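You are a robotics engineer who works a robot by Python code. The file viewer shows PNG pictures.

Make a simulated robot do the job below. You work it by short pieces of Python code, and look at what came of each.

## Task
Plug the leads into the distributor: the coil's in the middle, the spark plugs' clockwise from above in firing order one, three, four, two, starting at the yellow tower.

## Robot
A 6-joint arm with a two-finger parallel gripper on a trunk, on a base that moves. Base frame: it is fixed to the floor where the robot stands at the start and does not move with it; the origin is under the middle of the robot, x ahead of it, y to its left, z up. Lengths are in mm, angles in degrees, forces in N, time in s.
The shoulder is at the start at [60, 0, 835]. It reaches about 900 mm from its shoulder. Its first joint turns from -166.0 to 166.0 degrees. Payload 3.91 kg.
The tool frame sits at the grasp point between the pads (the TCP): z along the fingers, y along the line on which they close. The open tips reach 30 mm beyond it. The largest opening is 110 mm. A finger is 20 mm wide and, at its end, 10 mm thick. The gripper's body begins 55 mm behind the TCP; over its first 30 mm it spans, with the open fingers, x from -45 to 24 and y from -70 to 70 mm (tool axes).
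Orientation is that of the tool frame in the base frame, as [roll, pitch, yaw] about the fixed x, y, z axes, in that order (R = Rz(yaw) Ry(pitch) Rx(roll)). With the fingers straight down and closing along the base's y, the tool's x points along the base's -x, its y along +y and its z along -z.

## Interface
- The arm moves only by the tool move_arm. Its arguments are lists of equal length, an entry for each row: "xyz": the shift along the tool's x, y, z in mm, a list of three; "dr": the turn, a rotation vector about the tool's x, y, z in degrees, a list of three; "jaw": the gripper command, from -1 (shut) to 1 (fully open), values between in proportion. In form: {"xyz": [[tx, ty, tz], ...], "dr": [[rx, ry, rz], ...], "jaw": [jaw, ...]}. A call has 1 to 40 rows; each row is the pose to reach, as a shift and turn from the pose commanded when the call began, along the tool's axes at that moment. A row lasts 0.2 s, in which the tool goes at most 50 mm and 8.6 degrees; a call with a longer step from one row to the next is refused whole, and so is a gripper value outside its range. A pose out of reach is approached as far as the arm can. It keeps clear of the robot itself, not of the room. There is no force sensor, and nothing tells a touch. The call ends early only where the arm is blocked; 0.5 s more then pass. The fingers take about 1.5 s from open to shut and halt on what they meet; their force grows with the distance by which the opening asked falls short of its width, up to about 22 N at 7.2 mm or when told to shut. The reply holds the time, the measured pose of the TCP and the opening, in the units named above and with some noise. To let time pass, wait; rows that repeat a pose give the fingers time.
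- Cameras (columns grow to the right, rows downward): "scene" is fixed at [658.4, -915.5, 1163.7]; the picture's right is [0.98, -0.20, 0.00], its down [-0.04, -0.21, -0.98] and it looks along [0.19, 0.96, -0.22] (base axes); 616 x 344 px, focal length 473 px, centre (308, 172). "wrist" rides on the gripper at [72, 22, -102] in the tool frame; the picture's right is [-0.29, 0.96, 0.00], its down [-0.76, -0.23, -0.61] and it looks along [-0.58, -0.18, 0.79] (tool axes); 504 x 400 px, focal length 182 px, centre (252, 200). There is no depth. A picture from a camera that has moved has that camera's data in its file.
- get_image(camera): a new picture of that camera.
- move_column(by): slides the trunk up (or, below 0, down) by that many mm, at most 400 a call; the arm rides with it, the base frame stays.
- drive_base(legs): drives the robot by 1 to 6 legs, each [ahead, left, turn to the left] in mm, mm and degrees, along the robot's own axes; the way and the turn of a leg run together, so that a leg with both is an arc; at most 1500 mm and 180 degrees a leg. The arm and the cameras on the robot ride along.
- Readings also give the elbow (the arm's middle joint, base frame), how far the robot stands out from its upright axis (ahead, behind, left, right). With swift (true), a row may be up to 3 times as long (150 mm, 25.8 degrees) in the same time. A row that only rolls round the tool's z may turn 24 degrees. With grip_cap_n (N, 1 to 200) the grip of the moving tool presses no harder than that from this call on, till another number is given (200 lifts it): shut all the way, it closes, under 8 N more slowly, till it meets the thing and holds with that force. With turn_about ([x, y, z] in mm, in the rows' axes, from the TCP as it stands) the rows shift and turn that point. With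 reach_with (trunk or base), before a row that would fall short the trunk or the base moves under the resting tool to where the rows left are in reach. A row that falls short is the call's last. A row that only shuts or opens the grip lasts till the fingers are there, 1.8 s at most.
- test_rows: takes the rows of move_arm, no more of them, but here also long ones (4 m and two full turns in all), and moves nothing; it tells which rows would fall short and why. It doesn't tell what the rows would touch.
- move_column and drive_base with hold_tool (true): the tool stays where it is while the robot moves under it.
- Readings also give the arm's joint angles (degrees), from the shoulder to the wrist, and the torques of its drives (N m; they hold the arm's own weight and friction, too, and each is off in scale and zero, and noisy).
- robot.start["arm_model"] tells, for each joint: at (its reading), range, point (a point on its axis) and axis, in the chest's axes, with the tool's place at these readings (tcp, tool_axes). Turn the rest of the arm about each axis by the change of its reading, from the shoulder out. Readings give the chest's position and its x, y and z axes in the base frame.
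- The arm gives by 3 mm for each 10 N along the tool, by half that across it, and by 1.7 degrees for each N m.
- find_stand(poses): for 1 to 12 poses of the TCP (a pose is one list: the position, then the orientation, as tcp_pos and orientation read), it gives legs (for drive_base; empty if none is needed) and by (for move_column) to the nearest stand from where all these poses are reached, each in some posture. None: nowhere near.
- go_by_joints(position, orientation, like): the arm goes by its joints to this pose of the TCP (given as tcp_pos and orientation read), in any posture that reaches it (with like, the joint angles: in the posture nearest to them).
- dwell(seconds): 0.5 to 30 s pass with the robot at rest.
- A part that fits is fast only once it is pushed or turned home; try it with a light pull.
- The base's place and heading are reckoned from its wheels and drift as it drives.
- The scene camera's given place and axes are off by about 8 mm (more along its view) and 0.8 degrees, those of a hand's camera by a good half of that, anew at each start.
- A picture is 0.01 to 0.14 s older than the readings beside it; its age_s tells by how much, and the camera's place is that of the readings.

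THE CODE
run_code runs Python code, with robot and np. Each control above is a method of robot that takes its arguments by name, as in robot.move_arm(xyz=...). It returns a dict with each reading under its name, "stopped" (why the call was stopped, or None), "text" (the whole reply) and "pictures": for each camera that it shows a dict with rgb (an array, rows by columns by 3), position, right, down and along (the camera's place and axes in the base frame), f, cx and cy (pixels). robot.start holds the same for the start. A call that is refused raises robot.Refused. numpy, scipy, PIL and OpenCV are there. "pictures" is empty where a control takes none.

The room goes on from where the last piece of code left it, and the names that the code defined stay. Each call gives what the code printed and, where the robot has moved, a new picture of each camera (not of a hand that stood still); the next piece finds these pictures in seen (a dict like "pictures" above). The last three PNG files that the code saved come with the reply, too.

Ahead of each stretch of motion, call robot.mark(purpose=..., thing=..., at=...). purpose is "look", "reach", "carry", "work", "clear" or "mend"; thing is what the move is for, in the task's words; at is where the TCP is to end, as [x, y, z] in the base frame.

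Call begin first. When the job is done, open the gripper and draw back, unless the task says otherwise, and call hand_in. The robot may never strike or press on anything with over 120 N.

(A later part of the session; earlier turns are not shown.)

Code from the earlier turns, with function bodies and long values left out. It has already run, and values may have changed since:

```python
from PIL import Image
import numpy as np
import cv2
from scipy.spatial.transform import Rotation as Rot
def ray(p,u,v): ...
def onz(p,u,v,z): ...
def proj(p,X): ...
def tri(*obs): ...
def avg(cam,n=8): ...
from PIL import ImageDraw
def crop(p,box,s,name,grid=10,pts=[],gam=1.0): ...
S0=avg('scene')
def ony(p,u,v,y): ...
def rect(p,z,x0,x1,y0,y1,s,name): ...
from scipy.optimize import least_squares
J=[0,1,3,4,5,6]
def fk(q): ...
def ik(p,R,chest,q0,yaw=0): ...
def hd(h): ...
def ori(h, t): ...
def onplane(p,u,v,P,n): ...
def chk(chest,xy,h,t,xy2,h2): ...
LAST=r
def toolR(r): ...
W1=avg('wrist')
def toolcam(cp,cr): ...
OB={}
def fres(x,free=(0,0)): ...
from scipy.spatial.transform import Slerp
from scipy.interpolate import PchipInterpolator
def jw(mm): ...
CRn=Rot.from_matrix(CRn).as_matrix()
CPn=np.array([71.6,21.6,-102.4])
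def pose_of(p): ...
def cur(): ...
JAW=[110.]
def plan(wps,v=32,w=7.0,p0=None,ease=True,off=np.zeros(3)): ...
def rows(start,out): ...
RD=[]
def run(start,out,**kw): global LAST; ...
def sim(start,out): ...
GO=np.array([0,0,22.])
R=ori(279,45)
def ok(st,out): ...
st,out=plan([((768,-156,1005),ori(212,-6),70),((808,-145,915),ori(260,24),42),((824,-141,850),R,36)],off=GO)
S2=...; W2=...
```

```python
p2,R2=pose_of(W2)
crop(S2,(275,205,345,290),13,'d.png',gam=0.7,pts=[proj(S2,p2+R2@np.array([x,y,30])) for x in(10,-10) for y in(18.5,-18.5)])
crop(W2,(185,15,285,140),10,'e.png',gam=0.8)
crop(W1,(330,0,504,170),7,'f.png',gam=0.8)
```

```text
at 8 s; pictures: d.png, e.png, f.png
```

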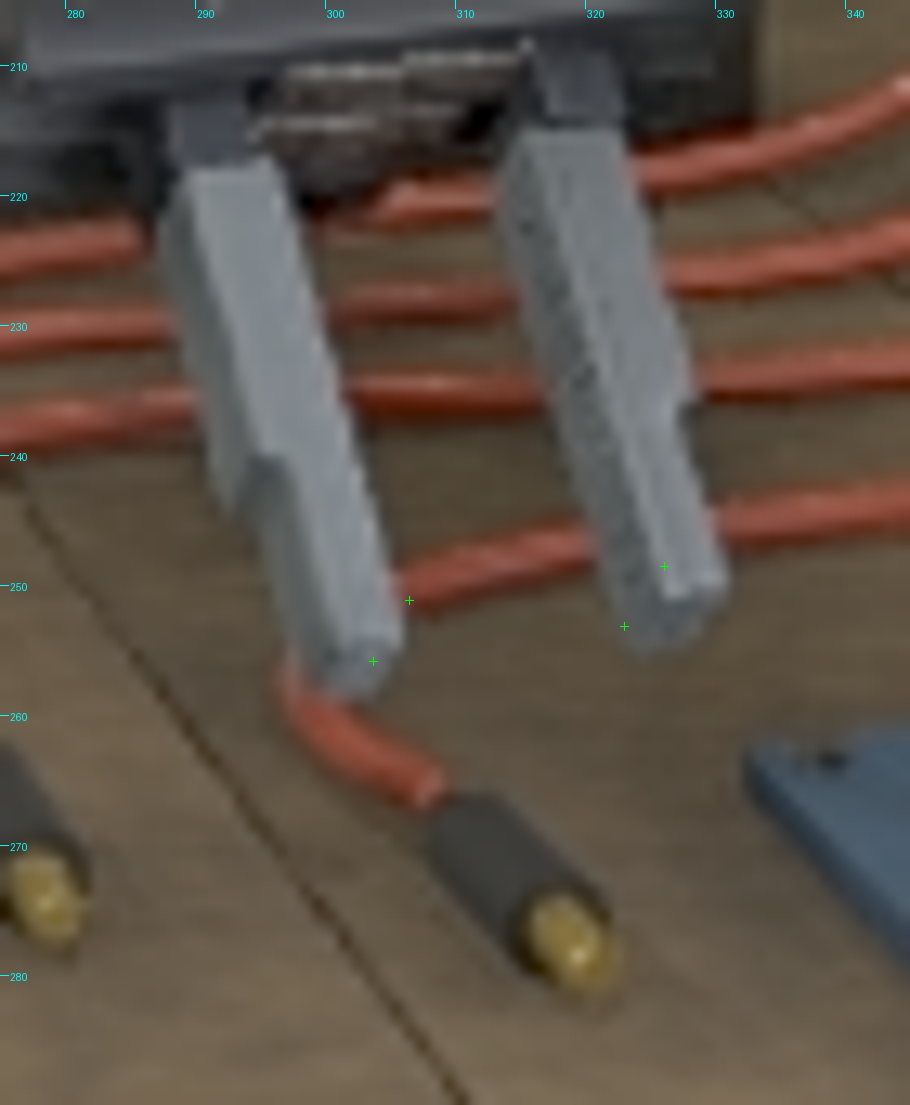

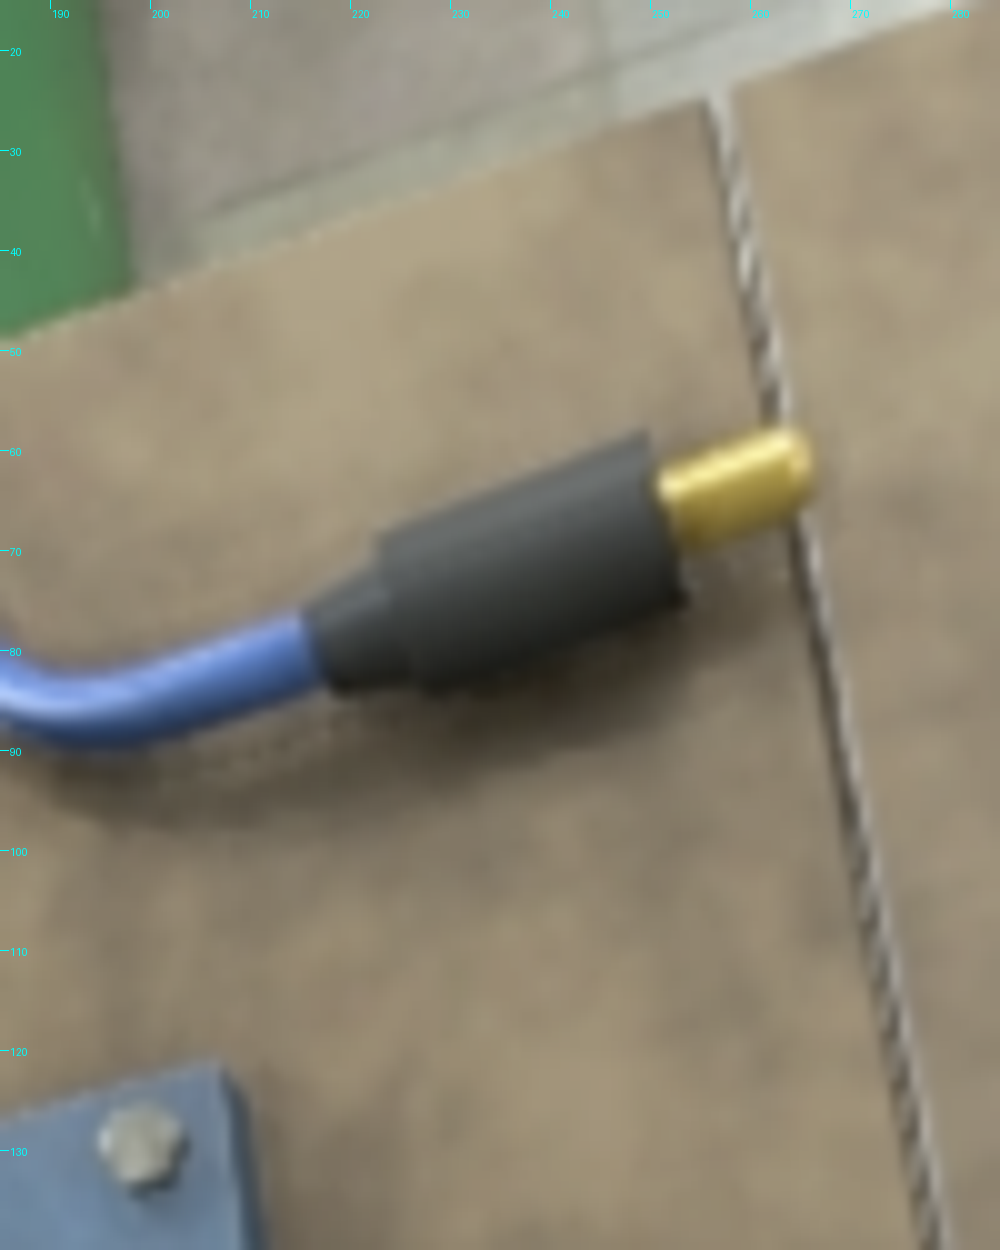

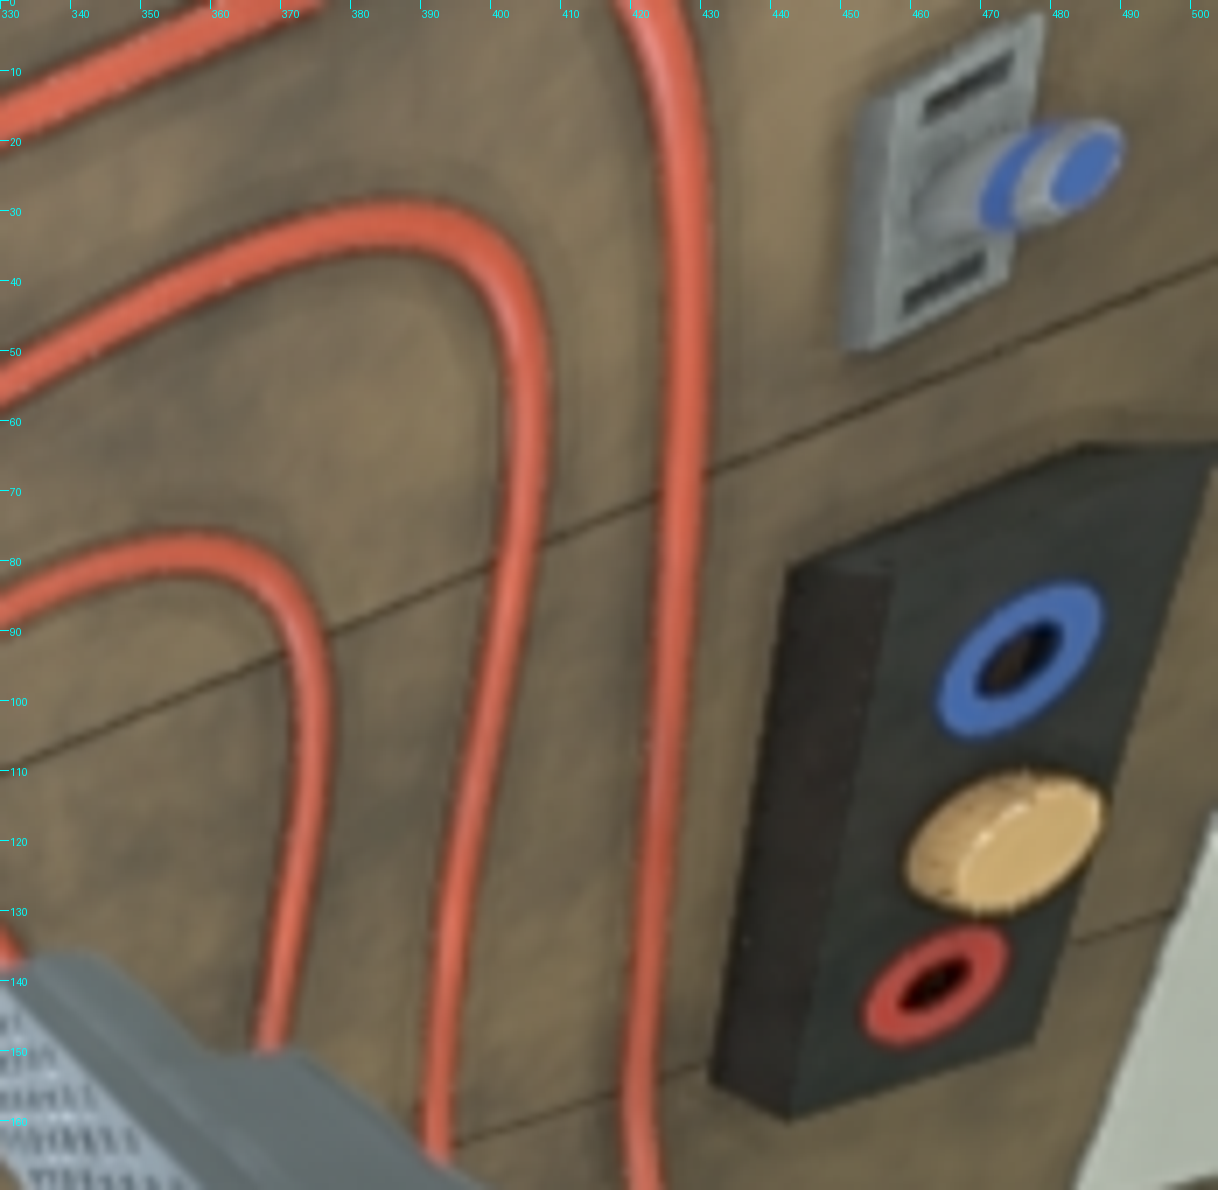

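```python
OB['W2']=(W2,{'t1':(18.9,179.9),'t2':(50.4,93.6),'t0':(3.9,127.4),'scFL':(199.0,129.6),'scBL':(130.3,229.6),
 'pin1':(457.3,98.0),'pin2':(379.9,162.8),'pin3':(334.5,183.3),'pin4':(256.5,157.2),'pinc':(258.6,63.5),'seam':(256.7,24.0),'seam2':(121.8,72.0),
 'cab4':(267.6,204.6),'cab1':(474.0,153.5),'cabc':(215.6,80.0),'corner':(454,0)})
del OB['W2'][1]['corner']
OB['W1'][1].update({'cab4':(283.3,142.2),'cab1':(246.9,52.8),'cab2':(282.5,82.7),'cab3':(293.5,105.0),'cabc':(228.4,175.0),'blue':(475.7,94.2),'red':(463.6,140.6),'post':(485.0,23.8)})
OB['S'][1].update({'cabc':(357.3,299.7),'blue':(283.6,205.3),'red':(316.8,201.9),'post':(244.0,209.3)})
FO=[('wrist',None,110,[((10,1,30),(328.2,139.0)),((-10,1,30),(329,163.5)),((10,-1,30),(183.8,179.8)),((-10,-1,30),(195,197.6))]),
    ('wrist',None,36.5,[((10,1,30),(276.5,153.2)),((10,-1,30),(226.6,166.8)),((-10,-1,30),(235.2,186))]),
    ('scene',pose_of(W2),36.5,[((10,1,30),(306,252.8)),((10,-1,30),(326.3,250.5)),((-10,-1,30),(323.5,255.3)),((-10,1,30),(303.3,258.3))]),
    ('scene',pose_of(W1),110,[((10,1,30),(251.7,128.0))])]
SR0=np.stack([S0['right'],S0['down'],S0['along']],1);SR0=Rot.from_matrix(SR0).as_matrix();SP0=np.array(S0['position'])
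def rv(a): return Rot.from_rotvec(np.radians(a)).as_matrix()
def wcam(c,pose=(np.zeros(3),np.eye(3))):
    p,R=pose;return dict(P=p+R@(CPn+c[0:3]),R=R@rv(c[3:6])@CRn,f=182.1*(1+c[12]),k=c[13],c=np.array([252.,200.]))
def scam(c): return dict(P=SP0+c[6:9],R=rv(c[9:12])@SR0,f=472.6*(1+c[14]),k=c[15],c=np.array([308.,172.]))
def pj(C,X):
    d=(np.array(X,float)-C['P'])@C['R'];n=d[...,:2]/d[...,2:3];return C['c']+C['f']*n*(1+C['k']*(n**2).sum(-1,keepdims=True))
def ry(C,u,v):
    m=(np.array([u,v])-C['c'])/C['f'];n=m.copy()
    for i in range(20): n=m/(1+C['k']*(n@n))
    d=C['R']@np.r_[n,1];return C['P'],d/np.linalg.norm(d)
def ba(pri,verbose=True):
    global CAL,PTS
    names=sorted({k for o in OB.values() for k in o[1] if sum(k in q[1] for q in OB.values())>1})
    X0=np.array([tri(*[(o[0],*o[1][k]) for o in OB.values() if k in o[1]])[0] for k in names])
    poses={n:pose_of(o[0]) for n,o in OB.items() if n[0]=='W'}
    def f(x,show=False):
        c=x[:18];X=dict(zip(names,x[18:].reshape(-1,3)));r=[c/pri]
        for n,(p,o) in OB.items():
            C=scam(c) if n[0]=='S' else wcam(c,poses[n])
            ks=[k for k in o if k in X];e=pj(C,[X[k] for k in ks])-np.array([o[k] for k in ks]);r.append(e.ravel()/.5)
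            if show: print(n,{k:tuple(a.round(1).tolist()) for k,a in zip(ks,e)})
        for cam,pose,g,l in FO:
            P=np.array([(a[0],a[1]*(g/2+c[16]),a[2]+c[17]) for a,b in l],float)
            e=(pj(wcam(c),P) if cam=='wrist' else pj(scam(c),pose[0]+P@pose[1].T))-np.array([b for a,b in l]);r.append(e.ravel()/.5)
            if show: print(cam,g,e.ravel())
        t=np.array([X[k] for k in('t0','t1','t2','t3','t4')])
        r.append((t[1:,2]-t[0,2])/.2);r.append((t[1]+t[4]-2*t[0])/.3);r.append((t[2]+t[3]-2*t[0])/.3)
        a=t[1]-t[0];b=t[2]-t[0];r.append(np.array([-a[1]-b[0],a[0]-b[1]])/.3)
        return np.concatenate(r)
    s=least_squares(f,np.r_[np.zeros(18),X0.ravel()],loss='soft_l1',f_scale=2,x_scale='jac')
    CAL=s.x[:18];PTS=dict(zip(names,s.x[18:].reshape(-1,3)))
    print('cost',s.cost,'cal',CAL[:12],CAL[12:16]*100,CAL[16:])
    if verbose:
        f(s.x,True);cov=np.linalg.inv(s.jac.T@s.jac);sd=np.sqrt(np.diag(cov))
        for i,k in enumerate(names): print(k,PTS[k],sd[18+3*i:21+3*i])
e=1e-5
base=[3]*3+[.4]*3+[8]*3+[.7]*3
ba(np.array(base+[e,e,e,e,3,1]),False)
ba(np.array(base+[.03,e,.03,e,3,1]),False)
ba(np.array(base+[e,.05,e,.05,3,1]),False)
ba(np.array(base+[.03,.05,.03,.05,3,1]),True)
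```

```text
cost 356.63410388555184 cal [ -4.74  -4.41   5.73  -0.22  -0.26  -0.26  -8.77 -11.99   7.33   0.29   0.3   -0.58] [ 0.  0. -0. -0.] [ 1.11 -0.87]
cost 354.8827134242797 cal [-4.68 -4.49  5.47 -0.24 -0.26 -0.27 -6.81  1.34  4.02  0.33  0.29 -0.64] [ 0.01  0.   -1.79  0.  ] [ 1.14 -0.99]
cost 355.8268694145246 cal [ -4.55  -4.4    5.17  -0.23  -0.23  -0.27  -9.52 -11.69   6.77   0.32   0.29  -0.64] [ 0.    0.48 -0.   -0.53] [ 1.22 -0.89]
cost 354.36640079625346 cal [-4.48 -4.48  4.98 -0.27 -0.23 -0.28 -7.65  0.36  3.66  0.36  0.28 -0.69] [ 0.12  0.39 -1.64  0.51] [ 1.22 -0.99]
S {'t1': (-0.1, 0.6), 't2': (-0.3, -0.4), 't4': (0.1, -0.1), 't3': (-0.3, 0.0), 't0': (0.8, -0.2), 'scFL': (0.2, -0.1), 'scBL': (5.6, -0.5), 'pin1': (0.2, -0.1), 'pin2': (-0.1, -0.2), 'pin3': (-0.3, -0.2), 'pin4': (0.0, -0.2), 'pinc': (0.2, -0.0), 'seam': (-0.2, -0.1), 'seam2': (-0.1, 0.2), 'cabc': (-0.1, 0.4), 'blue': (-0.1, 0.1), 'red': (-0.2, 0.2), 'post': (0.2, -0.0)}
W1 {'t1': (0.0, 0.2), 't2': (0.3, 0.1), 't4': (0.0, -0.2), 't3': (-0.2, 0.1), 't0': (-0.0, 0.1), 'scFL': (-0.2, -0.2), 'scBL': (6.2, 2.9), 'pin1': (-0.3, -0.0), 'pin2': (-0.5, -0.0), 'pin3': (-0.4, -0.2), 'pin4': (-0.6, -0.1), 'pinc': (0.0, -0.3), 'seam': (-0.5, 0.2), 'seam2': (0.1, -1.2), 'cab4': (0.2, -0.2), 'cab1': (0.2, -0.1), 'cabc': (2.4, 1.6), 'blue': (0.0, 0.1), 'red': (0.0, 0.2), 'post': (-0.0, -0.1)}
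W2 {'t1': (-0.1, 0.0), 't2': (-0.0, -0.3), 't0': (0.3, 0.3), 'scFL': (0.0, 0.0), 'scBL': (68.5, -0.3), 'pin1': (0.0, 0.1), 'pin2': (-0.1, 0.2), 'pin3': (-0.2, 0.1), 'pin4': (-0.1, 0.2), 'pinc': (-0.0, -0.0), 'seam': (-0.2, 0.2), 'seam2': (-0.4, -0.1), 'cab4': (-0.1, -0.1), 'cab1': (-0.0, -0.1), 'cabc': (0.3, -0.2)}
wrist 110 [-0.1  -0.38  0.1   0.27 -0.3  -1.16  0.16  0.17]
wrist 36.5 [-0.23 -0.21 -0.16 -0.03  0.05  1.6 ]
scene 36.5 [ 0.03  0.86 -0.11  0.17 -0.4  -0.03 -0.02 -0.01]
scene 110 [-0.14 -0.02]
blue [825.42 213.31 834.01] [2.03 5.08 3.55]
cab1 [ 654.9  -151.14  809.72] [0.97 0.88 1.36]
cab4 [ 820.23 -121.59  810.58] [0.74 0.77 3.96]
cabc [ 868.44 -261.54  808.85] [0.69 0.99 1.05]
pin1 [ 658.52 -199.02  809.77] [0.79 0.92 1.2 ]
pin2 [ 721.56 -150.94  809.75] [0.6  0.78 1.1 ]
pin3 [ 759.65 -136.56  809.37] [0.51 0.73 1.15]
pin4 [ 828.55 -169.01  809.12] [0.49 0.73 1.11]
pinc [ 820.93 -269.99  808.95] [0.59 0.95 1.04]
post [723.85 182.05 839.89] [1.54 4.63 3.34]
red [915.03 226.02 833.39] [2.7  5.17 3.52]
scBL [ 893.84 -101.28  803.52] [6.82 0.85 1.67]
scFL [ 888.45 -206.43  810.28] [0.67 0.8  1.02]
seam [ 821.45 -326.46  800.89] [0.72 1.23 1.17]
seam2 [1000.73 -307.77  800.04] [1.5  1.48 1.3 ]
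t0 [ 929.06 -155.2   923.21] [0.61 0.72 0.69]
t1 [ 916.49 -129.15  923.18] [0.62 0.7  0.69]
t2 [ 903.02 -167.67  923.12] [0.57 0.71 0.7 ]
t3 [ 955.14 -142.71  923.25] [0.79 0.87 0.71]
t4 [ 941.64 -181.26  923.22] [0.77 0.85 0.71]
at 8 s; pictures: none, as the robot has not moved
```

```python
del OB['W2'][1]['scBL'];del OB['W1'][1]['cabc'];del OB['W1'][1]['seam2']
FO[1][3].pop()
ba(np.array(base+[.03,.05,.03,.05,3,1]),False)
PRI=np.array(base+[e,e,e,e,3,1])
ba(PRI,True)
def wz(p,u,v,z):
    o,d=ry(wcam(CAL,pose_of(p)),u,v);return o+d*(z-o[2])/d[2]
zz=809.3
for n,uv in dict(tip=(255.0,149.6),front=(258.0,164.2),fl=(250.7,165.6),fr=(266,162.8),bl=(257.6,197.8),br=(273.6,193.6),cab=(267.6,204.6),pl=(252.5,158.5),pr=(260.8,156.6),cl=(266.5,220),cr=(275,218)).items(): print(n,wz(W2,*uv,zz))
```

```text
cost 16.98399683156137 cal [-4.39 -4.08  5.31 -0.12 -0.25 -0.22 -7.19 -1.53  4.23  0.33  0.26 -0.61] [-0.18  0.54 -1.43  0.19] [ 1.34 -0.78]
cost 19.486351601677235 cal [ -4.57  -4.04   6.11  -0.09  -0.28  -0.19  -8.01 -11.6    7.32   0.25   0.27  -0.52] [-0.  0. -0.  0.] [ 1.14 -0.6 ]
S {'t1': (0.0, 0.5), 't2': (-0.4, -0.5), 't4': (0.1, -0.2), 't3': (-0.1, -0.1), 't0': (0.9, -0.3), 'scFL': (0.2, -0.1), 'scBL': (-0.0, 0.0), 'pin1': (0.1, -0.0), 'pin2': (0.0, -0.1), 'pin3': (-0.2, -0.1), 'pin4': (0.1, -0.1), 'pinc': (0.1, 0.0), 'seam': (-0.3, 0.0), 'seam2': (-0.1, 0.1), 'cabc': (-0.1, 0.0), 'blue': (-0.0, 0.0), 'red': (-0.0, 0.0), 'post': (0.1, -0.0)}
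W1 {'t1': (0.2, 0.2), 't2': (0.4, 0.1), 't4': (0.1, -0.2), 't3': (-0.1, 0.1), 't0': (0.1, 0.1), 'scFL': (0.1, -0.2), 'scBL': (0.0, 0.0), 'pin1': (-0.3, 0.1), 'pin2': (-0.4, 0.1), 'pin3': (-0.2, -0.1), 'pin4': (-0.4, -0.1), 'pinc': (0.2, -0.3), 'seam': (-0.3, 0.3), 'cab4': (0.3, -0.3), 'cab1': (0.2, -0.1), 'blue': (0.0, 0.0), 'red': (0.0, 0.0), 'post': (-0.0, -0.0)}
W2 {'t1': (-0.2, 0.0), 't2': (-0.1, -0.4), 't0': (0.6, 0.2), 'scFL': (0.1, -0.0), 'pin1': (0.1, 0.1), 'pin2': (0.0, 0.2), 'pin3': (-0.1, 0.1), 'pin4': (-0.0, 0.1), 'pinc': (-0.0, -0.1), 'seam': (-0.2, 0.1), 'seam2': (-0.1, 0.0), 'cab4': (-0.1, -0.1), 'cab1': (-0.0, -0.1), 'cabc': (-0.0, -0.0)}
wrist 110 [ 0.05 -0.19  0.29  0.51 -0.28 -0.95  0.23  0.37]
wrist 36.5 [-0.26 -0.   -0.13  0.17]
scene 36.5 [ 0.12  0.9  -0.04  0.24 -0.32  0.05  0.07  0.02]
scene 110 [-0.07 -0.16]
blue [824.99 213.3  833.42] [2.03 4.1  3.44]
cab1 [ 654.67 -151.79  808.99] [0.8  0.86 1.28]
cab4 [ 820.52 -122.22  809.25] [0.77 0.74 4.08]
cabc [ 868.98 -261.4   808.96] [0.64 0.87 0.96]
pin1 [ 658.45 -199.67  809.21] [0.6  0.87 1.05]
pin2 [ 721.75 -151.47  809.26] [0.51 0.75 1.05]
pin3 [ 759.85 -137.08  809.03] [0.46 0.7  1.11]
pin4 [ 828.65 -169.4   808.97] [0.48 0.7  1.08]
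pinc [ 821.17 -270.52  808.55] [0.58 0.85 0.98]
post [723.43 183.03 838.75] [1.36 3.6  3.2 ]
red [914.04 225.02 833.41] [2.6  4.18 3.41]
scBL [ 878.17 -115.77  810.01] [1.   1.38 1.39]
scFL [ 888.51 -206.79  810.2 ] [0.64 0.76 0.98]
seam [ 821.77 -327.3   800.43] [0.71 0.97 1.01]
seam2 [1000.99 -308.27  800.22] [0.97 1.04 0.88]
t0 [ 928.64 -155.7   923.38] [0.56 0.7  0.66]
t1 [ 916.09 -129.65  923.33] [0.59 0.67 0.67]
t2 [ 902.59 -168.09  923.23] [0.54 0.7  0.68]
t3 [ 954.69 -143.29  923.42] [0.72 0.85 0.68]
t4 [ 941.19 -181.78  923.4 ] [0.71 0.84 0.68]
tip [ 829.66 -177.32  809.3 ]
front [ 827.46 -162.18  809.3 ]
fl [ 834.78 -161.57  809.3 ]
fr [ 819.58 -162.69  809.3 ]
bl [ 829.61 -129.22  809.3 ]
br [ 814.16 -132.07  809.3 ]
cab [ 820.43 -122.07  809.3 ]
pl [ 832.62 -168.55  809.3 ]
pr [ 824.3 -169.5  809.3]
cl [ 822.32 -107.73  809.3 ]
cr [ 814.31 -109.17  809.3 ]
at 8 s; pictures: none, as the robot has not moved
```

```python
def graspTCP(front,h,t,back=18.5,zlow=802.2):
    R=ori(h,t);corner=np.r_[np.array(front[:2])-back*hd(h)[:2],zlow]
    return corner-R@np.array([-10,0,30.]),R
P,R=graspTCP((827.3,-162.2),279.7,45)
robot.mark(purpose='reach',thing='spark plug lead 4',at=P.round().tolist())
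st,out=plan([(P,R,33)],v=14)
out.append((P,R,0))
if ok(st,out):
    run(st,out)
    W3=avg('wrist');S3=avg('scene')
    crop(W3,(200,120,310,240),10,'a.png',gam=0.8)
    crop(S3,(275,225,345,295),13,'b.png',gam=0.7)
```

```text
test: every row is in reach
t 9.7 stopped None tcp [ 820.55 -129.26  830.28] err [-1.25  0.77 -0.21] [ 0.34 -0.05  0.3 ] grip 14.6 q [-24.2, 39.9, 0.0, 72.8, -43.5, 83.1, -64.4] tq [0.47, -17.43, 0.5, -6.06, -0.79, 0.51, -0.04]
at 10 s; pictures: scene, wrist, a.png, b.png
```

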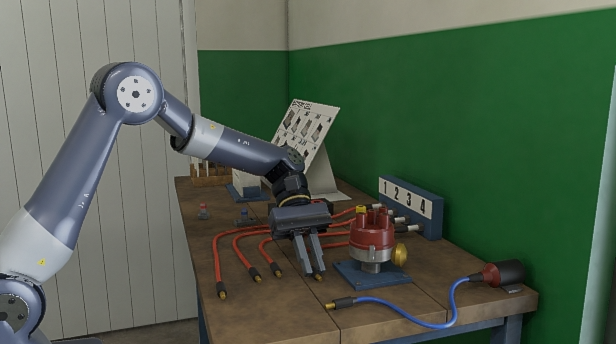

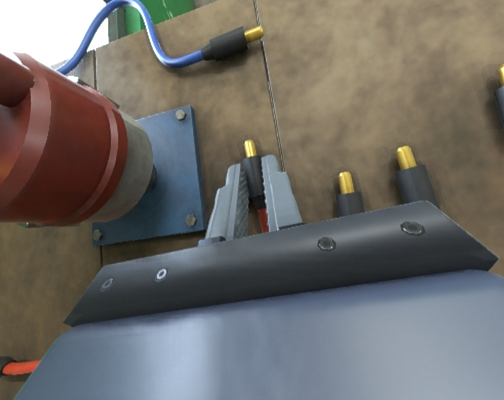

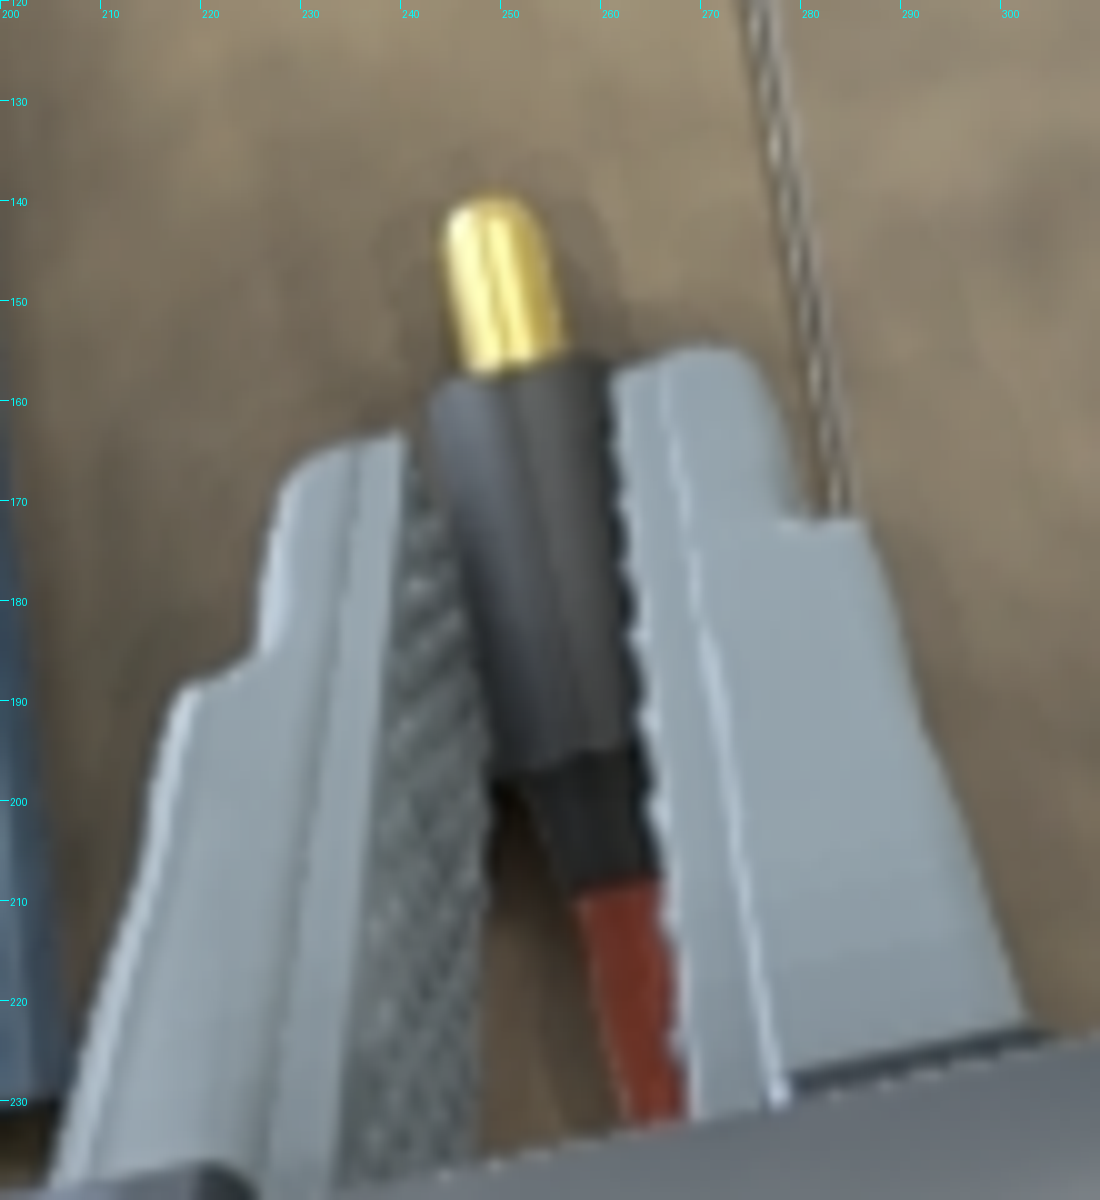

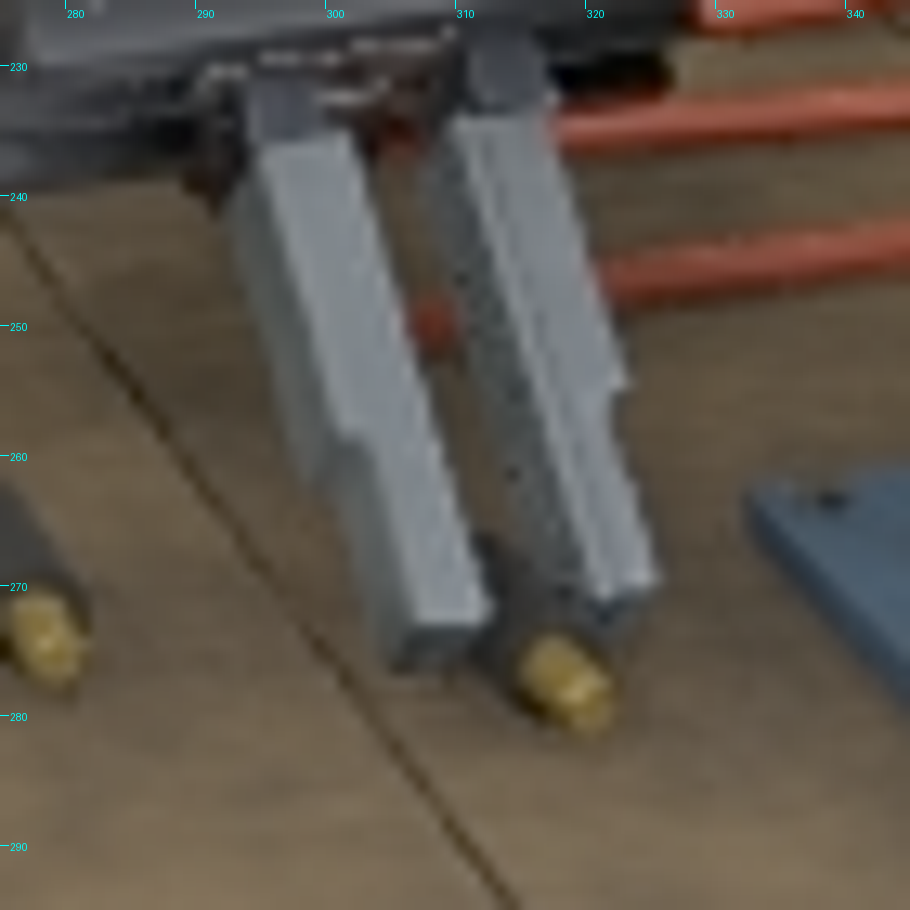

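```python
def gold(p,u,v,r=16):
    a=p['rgb'][max(0,int(v-r)):int(v+r),max(0,int(u-r)):int(u+r)];s=6
    a=cv2.resize(a.astype(np.float32),None,fx=s,fy=s,interpolation=cv2.INTER_CUBIC)
    g=a[...,0]*.5+a[...,1]*.5;bg=np.median(g);m=(g>bg+0.33*(np.percentile(g,97)-bg)).astype(np.uint8)
    n,l,stt,c=cv2.connectedComponentsWithStats(m);i=1+np.argmax(stt[1:,4]);return (c[i]+.5)/s+[max(0,int(u-r)),max(0,int(v-r))]
for k in('pin2','pin3','pin4','pinc','scFL','scBL'): print(k,pj(wcam(CAL,pose_of(W3)),PTS[k]))
print(gold(W3,405,157,22),gold(W3,346,182,20),gold(W3,253,33),gold(W3,250,148))
crop(W3,(80,95,215,250),7,'a.png',gam=0.8,pts=[pj(wcam(CAL,pose_of(W3)),PTS[k]) for k in('scFL','scBL')])
p3,R3=pose_of(W3)
for n,uv in dict(tip=(248.6,139.4),front=(251.6,156.2),cab=(262.8,208.3)).items():
    X=wz(W3,*uv,808.6);print(n,X,R3.T@(X-p3))
```

```text
pin2 [404.37 155.78]
pin3 [344.89 181.25]
pin4 [248.13 147.98]
pinc [252.88  32.66]
scFL [179.84 113.98]
scBL [190.67 217.8 ]
[406.43 156.89] [346.32 182.36] [254.47  30.53] [249.54 148.37]
tip [ 828.1  -176.63  808.6 ] [18.87  0.83 49.13]
front [ 826.15 -162.49  808.6 ] [ 8.73  0.3  39.11]
cab [ 818.94 -120.8   808.6 ] [-21.36   0.16   9.37]
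at 10 s; pictures: a.png
```

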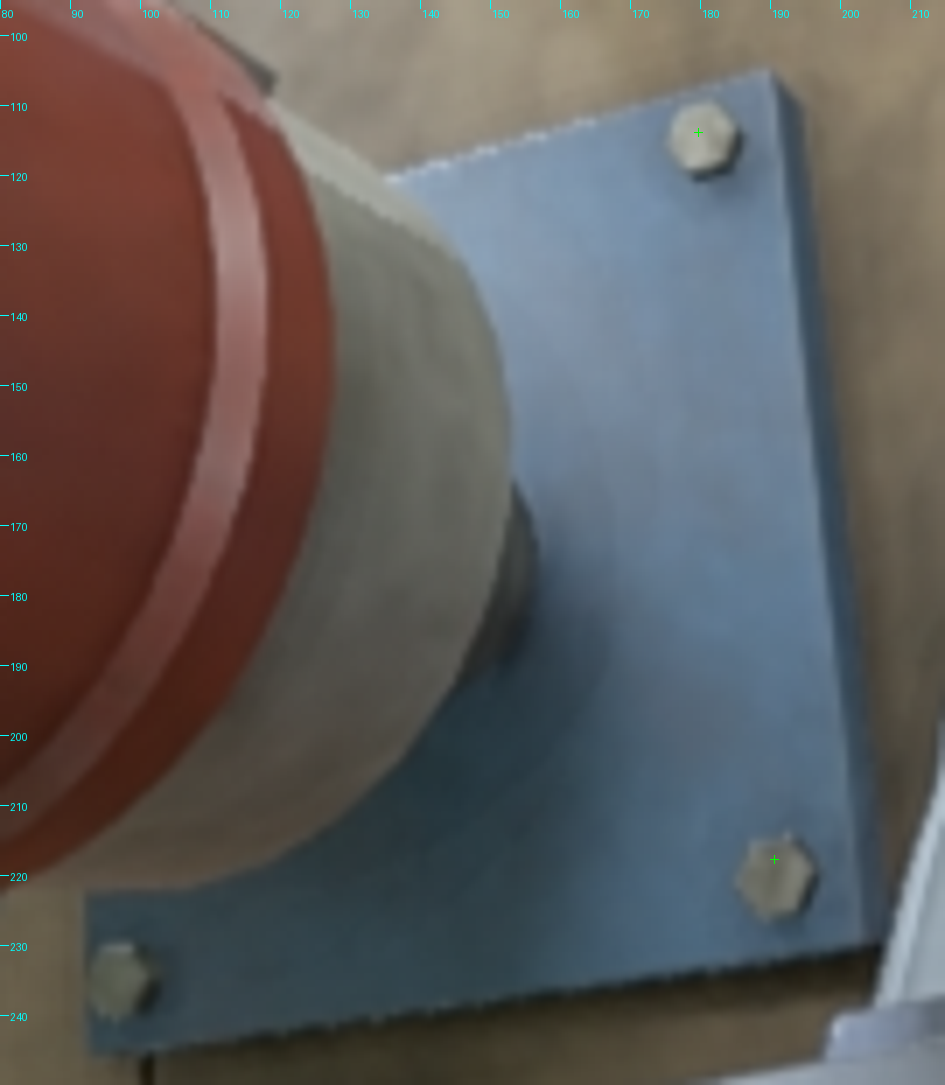

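```python
def tri2(*obs):
    A=np.zeros((3,3));b=np.zeros(3);rs=[]
    for C,u,v in obs:
        o,d=ry(C,u,v);M=np.eye(3)-np.outer(d,d);A+=M;b+=M@o;rs.append((o,M))
    X=np.linalg.solve(A,b); return X,[round(float(np.linalg.norm(M@(X-o))),1) for o,M in rs]
SC=scam(CAL)
def wc(p): return wcam(CAL,pose_of(p))
print('boot4 end',tri2((SC,394.3,230.3),(wc(W1),345.3,207.6),(wc(W3),6,369)))
def rect2(p,C,z,x0,x1,y0,y1,s,name=None,gam=.8):
    xs=np.arange(x1,x0,-1/s);ys=np.arange(y1,y0,-1/s)
    X,Y=np.meshgrid(xs,ys,indexing='ij');P=np.stack([X,Y,np.full_like(X,z)],-1).reshape(-1,3)
    uv=pj(C,P).reshape(X.shape+(2,)).astype(np.float32)-0.5
    uv[(((P-C['P'])@C['R'][:,2])<5).reshape(X.shape)]=-50
    im=cv2.remap((np.clip(p['rgb']/255,0,1)**gam*255).astype(np.uint8),uv[...,0],uv[...,1],cv2.INTER_CUBIC)
    im=Image.fromarray(im);d=ImageDraw.Draw(im);g=50 if s<4 else 10
    for x in range(-(-int(x0)//g)*g,int(x1),g): d.line([0,(x1-x)*s,10,(x1-x)*s],fill=(0,255,255));d.text((12,(x1-x)*s-5),str(x),fill=(0,255,255))
    for y in range(-(-int(y0)//g)*g,int(y1),g): d.line([(y1-y)*s,0,(y1-y)*s,10],fill=(0,255,255));d.text(((y1-y)*s,12),str(y),fill=(0,255,255))
    if name: im.save(name)
    return im
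rect2(W1,wc(W1),805,600,1150,-400,250,2,'a.png')
def sz(u,v,z):
    o,d=ry(SC,u,v);return o+d*(z-o[2])/d[2]
L4=np.array([PTS['cab4']]+[sz(u,v,805) for u,v in[(301,261.5),(298.3,256.5),(301,251.5),(310,248),(330,245),(349,243)]]);print(L4,np.linalg.norm(np.diff(L4,axis=0),axis=1).sum())
```

```text
boot4 end (array([1038.58,    2.73,  823.79]), [1.4, 1.4, 1.9])
[[ 820.52 -122.22  809.25]
 [ 812.21  -81.55  805.  ]
 [ 811.75  -55.77  805.  ]
 [ 822.08  -31.    805.  ]
 [ 844.16  -16.1   805.  ]
 [ 889.23   -8.6   805.  ]
 [ 931.97   -6.14  805.  ]] 209.48436870209093
at 10 s; pictures: a.png
```

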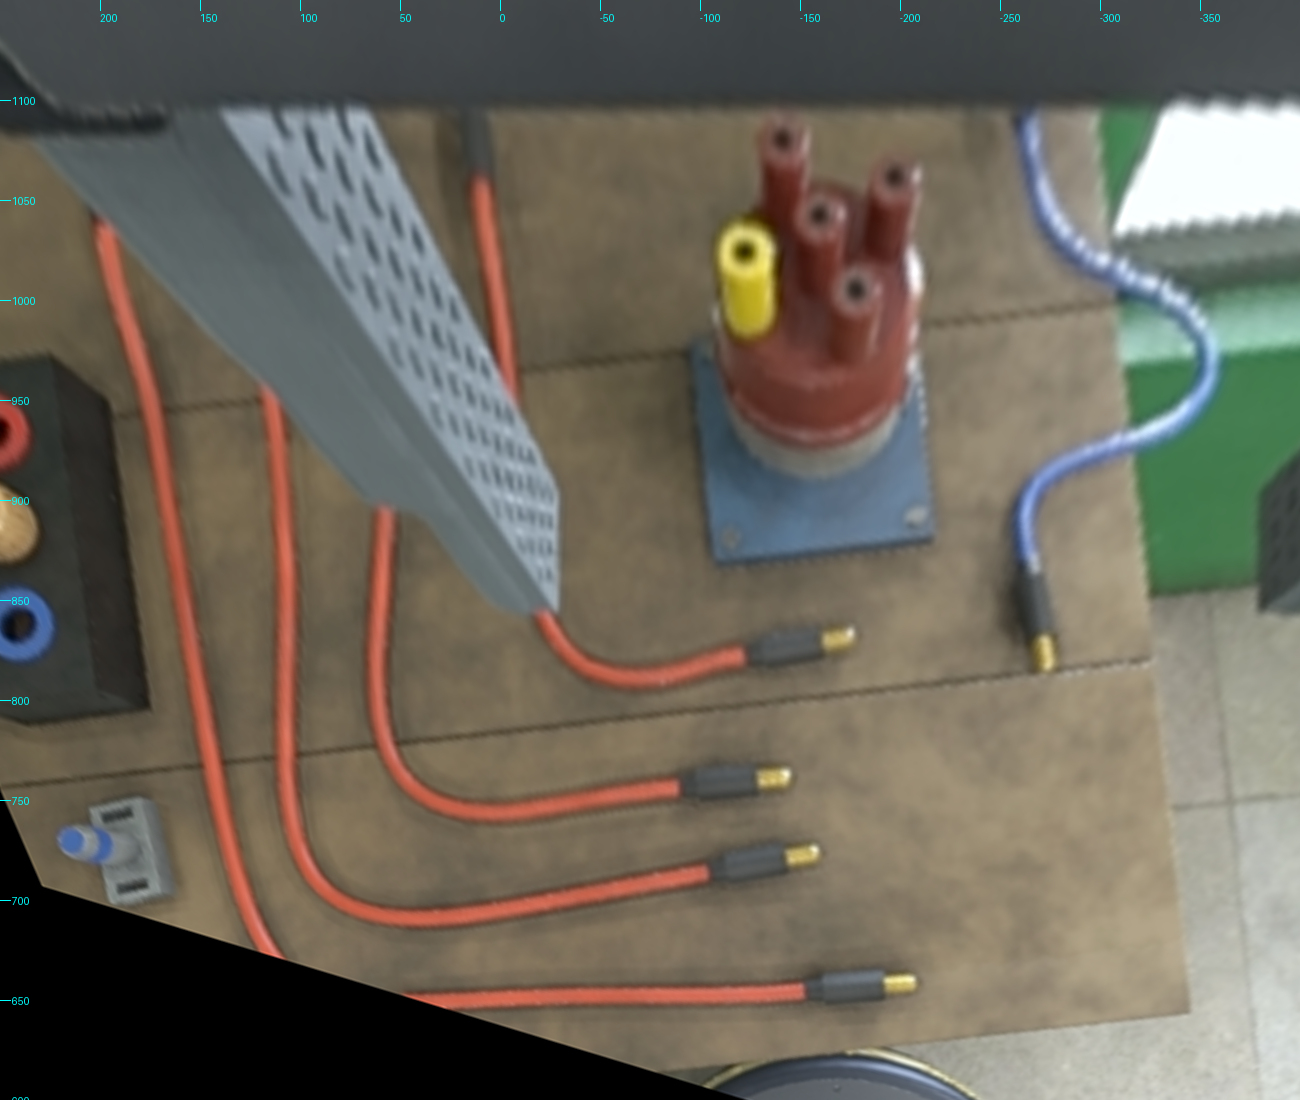

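```python
def box(x0,x1,y0,y1,z0,z1,d=6):
    g=np.stack(np.meshgrid(*[np.linspace(a,b,max(2,int((b-a)/d)+1)) for a,b in((x0,x1),(y0,y1),(z0,z1))],indexing='ij'),-1).reshape(-1,3);return g
def hand(g):
    g=max(g,16)/2
    F=[box(-10,10,g,g+10,12,30,3),box(-10,10,-g-10,-g,12,30,3),box(-10,10,g,g+13.5,-45,12,3),box(-10,10,-g-13.5,-g,-45,12,3)]
    B=[box(-14,14,-g-14,g+14,-55,-45),box(-25,25,-72,72,-108,-55),box(-45,-25,-30,30,-100,-58),box(-38,38,-38,38,-200,-108,10),box(62,105,0,45,-135,-92)]
    return np.vstack(F),np.vstack(B)
TW={k:PTS['t'+k].copy() for k in '01234'};DONE=[]
def cyl(P,c,r,z0,z1):
    dr=np.hypot(P[:,0]-c[0],P[:,1]-c[1])-r;dz=np.maximum(P[:,2]-z1,z0-P[:,2])
    return (np.hypot(np.maximum(dr,0),np.maximum(dz,0))+np.minimum(np.maximum(dr,dz),0)).min()
def clear(P,skip=None):
    d=[cyl(P,TW['0'],43.5,830,897),cyl(P,TW['0'],20,800,830),P[:,2].min()-800.5]
    for k,c in TW.items():
        if k==skip: continue
        d.append(cyl(P,c,9.5 if k=='1' else 8.3,890,956 if k in DONE else 923.4))
        if k in DONE: d.append(cyl(P,c,5.5,956,972))
    return min(d)
TIP=np.array([19,0.5,49.3]);AXS=np.array([.7071,0,.7071])
def report(out,tip=None,ax=None,anchor=None,skip=None):
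    q=np.array(LAST['joint angles']);ch=np.array(LAST['chest position'])
    for p,R,g in out:
        F,B=hand(g);q,er=ik(p,R,ch,q);s=''
        if tip is not None:
            pl=np.array([tip-ax*l for l in range(0,50,2)])@R.T+p
            s=f'tip {pl[0].round()} plug {min(clear(pl[:8],skip)-4,clear(pl[8:],skip)-8):.0f}'
            if anchor is not None: s+=f' span {np.linalg.norm(p+R@(tip-57*ax)-anchor):.0f}'
        print(q[J].round().astype(int),f'fing {clear(F@R.T+p,skip):.0f} body {clear(B@R.T+p):.0f}',s)
JAW[0]=0
Rf=ori(190,-45);tgt=TW['4']+[0,0,8]
st,out=plan([((832,-171,850),ori(274,39),0),((852,-162,920),ori(246,14),0),((897,-163,946),ori(215,-17),0),((935,-179,940),ori(193,-42),0),(tgt,Rf,0)],v=24,w=6.5,off=TIP)
report(out,TIP,AXS,np.array([1038.6,2.7,824]))
print(ok(st,out))
```

```text
[-24  40  71 -42  85 -65] fing 12 body 26 tip [ 829. -175.  818.] plug 10 span 250
[-23  39  66 -39  89 -67] fing 33 body 25 tip [ 831. -173.  838.] plug 31 span 245
[-21  39  61 -35  93 -68] fing 33 body 25 tip [ 833. -170.  857.] plug 45 span 241
[-20  40  55 -31  97 -68] fing 28 body 35 tip [ 836. -168.  873.] plug 41 span 239
[-18  40  50 -27 100 -67] fing 26 body 47 tip [ 839. -166.  887.] plug 36 span 238
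[-16  41  45 -23 104 -65] fing 23 body 59 tip [ 842. -164.  899.] plug 33 span 238
[-14  42  40 -18 107 -63] fing 26 body 70 tip [ 846. -163.  909.] plug 32 span 239
[-12  44  35 -14 109 -60] fing 26 body 78 tip [ 850. -162.  918.] plug 33 span 240
[-10  43  33 -10 109 -56] fing 25 body 87 tip [ 855. -162.  924.] plug 30 span 242
[ -8  42  33  -6 108 -52] fing 27 body 97 tip [ 861. -162.  929.] plug 27 span 245
[ -6  41  33  -3 105 -48] fing 31 body 105 tip [ 867. -162.  935.] plug 25 span 247
[ -5  40  34   0 102 -45] fing 36 body 111 tip [ 874. -162.  939.] plug 22 span 250
[ -3  39  36   3  99 -41] fing 40 body 114 tip [ 881. -162.  943.] plug 20 span 253
[ -2  38  38   6  95 -38] fing 43 body 116 tip [ 889. -163.  945.] plug 19 span 256
[  0  36  41   9  90 -34] fing 44 body 116 tip [ 896. -163.  946.] plug 19 span 258
[  1  33  46  11  82 -32] fing 44 body 114 tip [ 903. -164.  946.] plug 18 span 260
[  1  30  52  12  75 -29] fing 43 body 111 tip [ 910. -166.  945.] plug 18 span 263
[  2  28  57  12  67 -27] fing 42 body 107 tip [ 917. -170.  944.] plug 18 span 265
[  2  26  62  13  59 -24] fing 40 body 101 tip [ 925. -174.  943.] plug 18 span 268
[  2  24  67  14  51 -22] fing 38 body 95 tip [ 933. -178.  941.] plug 13 span 270
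[  2  23  70  13  45 -19] fing 32 body 86 tip [ 939. -181.  936.] plug 8 span 268
[  2  23  71  13  42 -18] fing 28 body 81 tip [ 941. -182.  931.] plug 4 span 266
test: every row is in reach
True
at 10 s; pictures: scene, wrist
```

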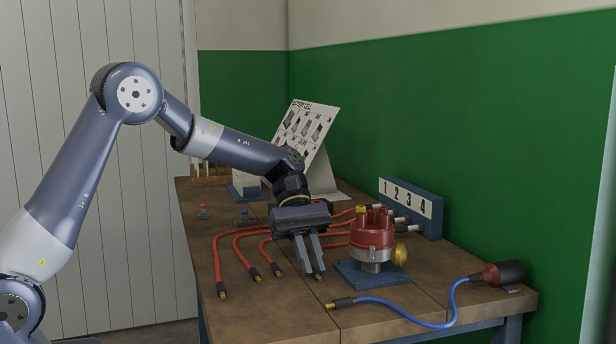

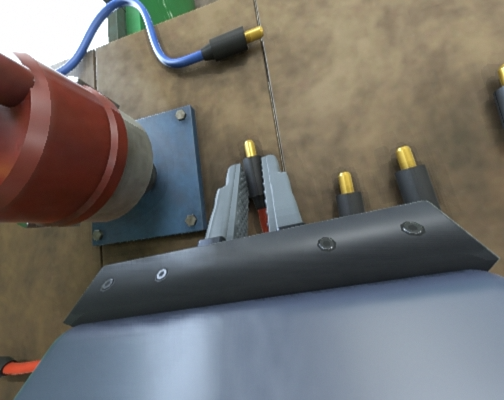

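```python
robot.mark(purpose='carry',thing='spark plug lead 4',at=out[-1][0].round().tolist())
run(st,out)
W4=avg('wrist');S4=avg('scene')
p4,R4=pose_of(W4)
pts=list(TW.values())+[p4+R4@TIP]
crop(W4,(195,80,335,240),8,'a.png',gam=0.7,pts=pj(wc(W4),pts))
crop(S4,(335,140,435,240),12,'b.png',gam=0.7,pts=pj(SC,pts))
```

```text
t 14.6 stopped None tcp [ 921.25 -187.12  978.52] err [ 1.08 -1.12 -1.17] [-0.29 -0.09 -0.14] grip 14.6 q [1.8, 23.0, 0.0, 71.7, 12.4, 41.5, -18.1] tq [0.58, -15.44, 0.79, -8.31, 0.1, -0.93, -0.02]
at 15 s; pictures: scene, wrist, a.png, b.png
```

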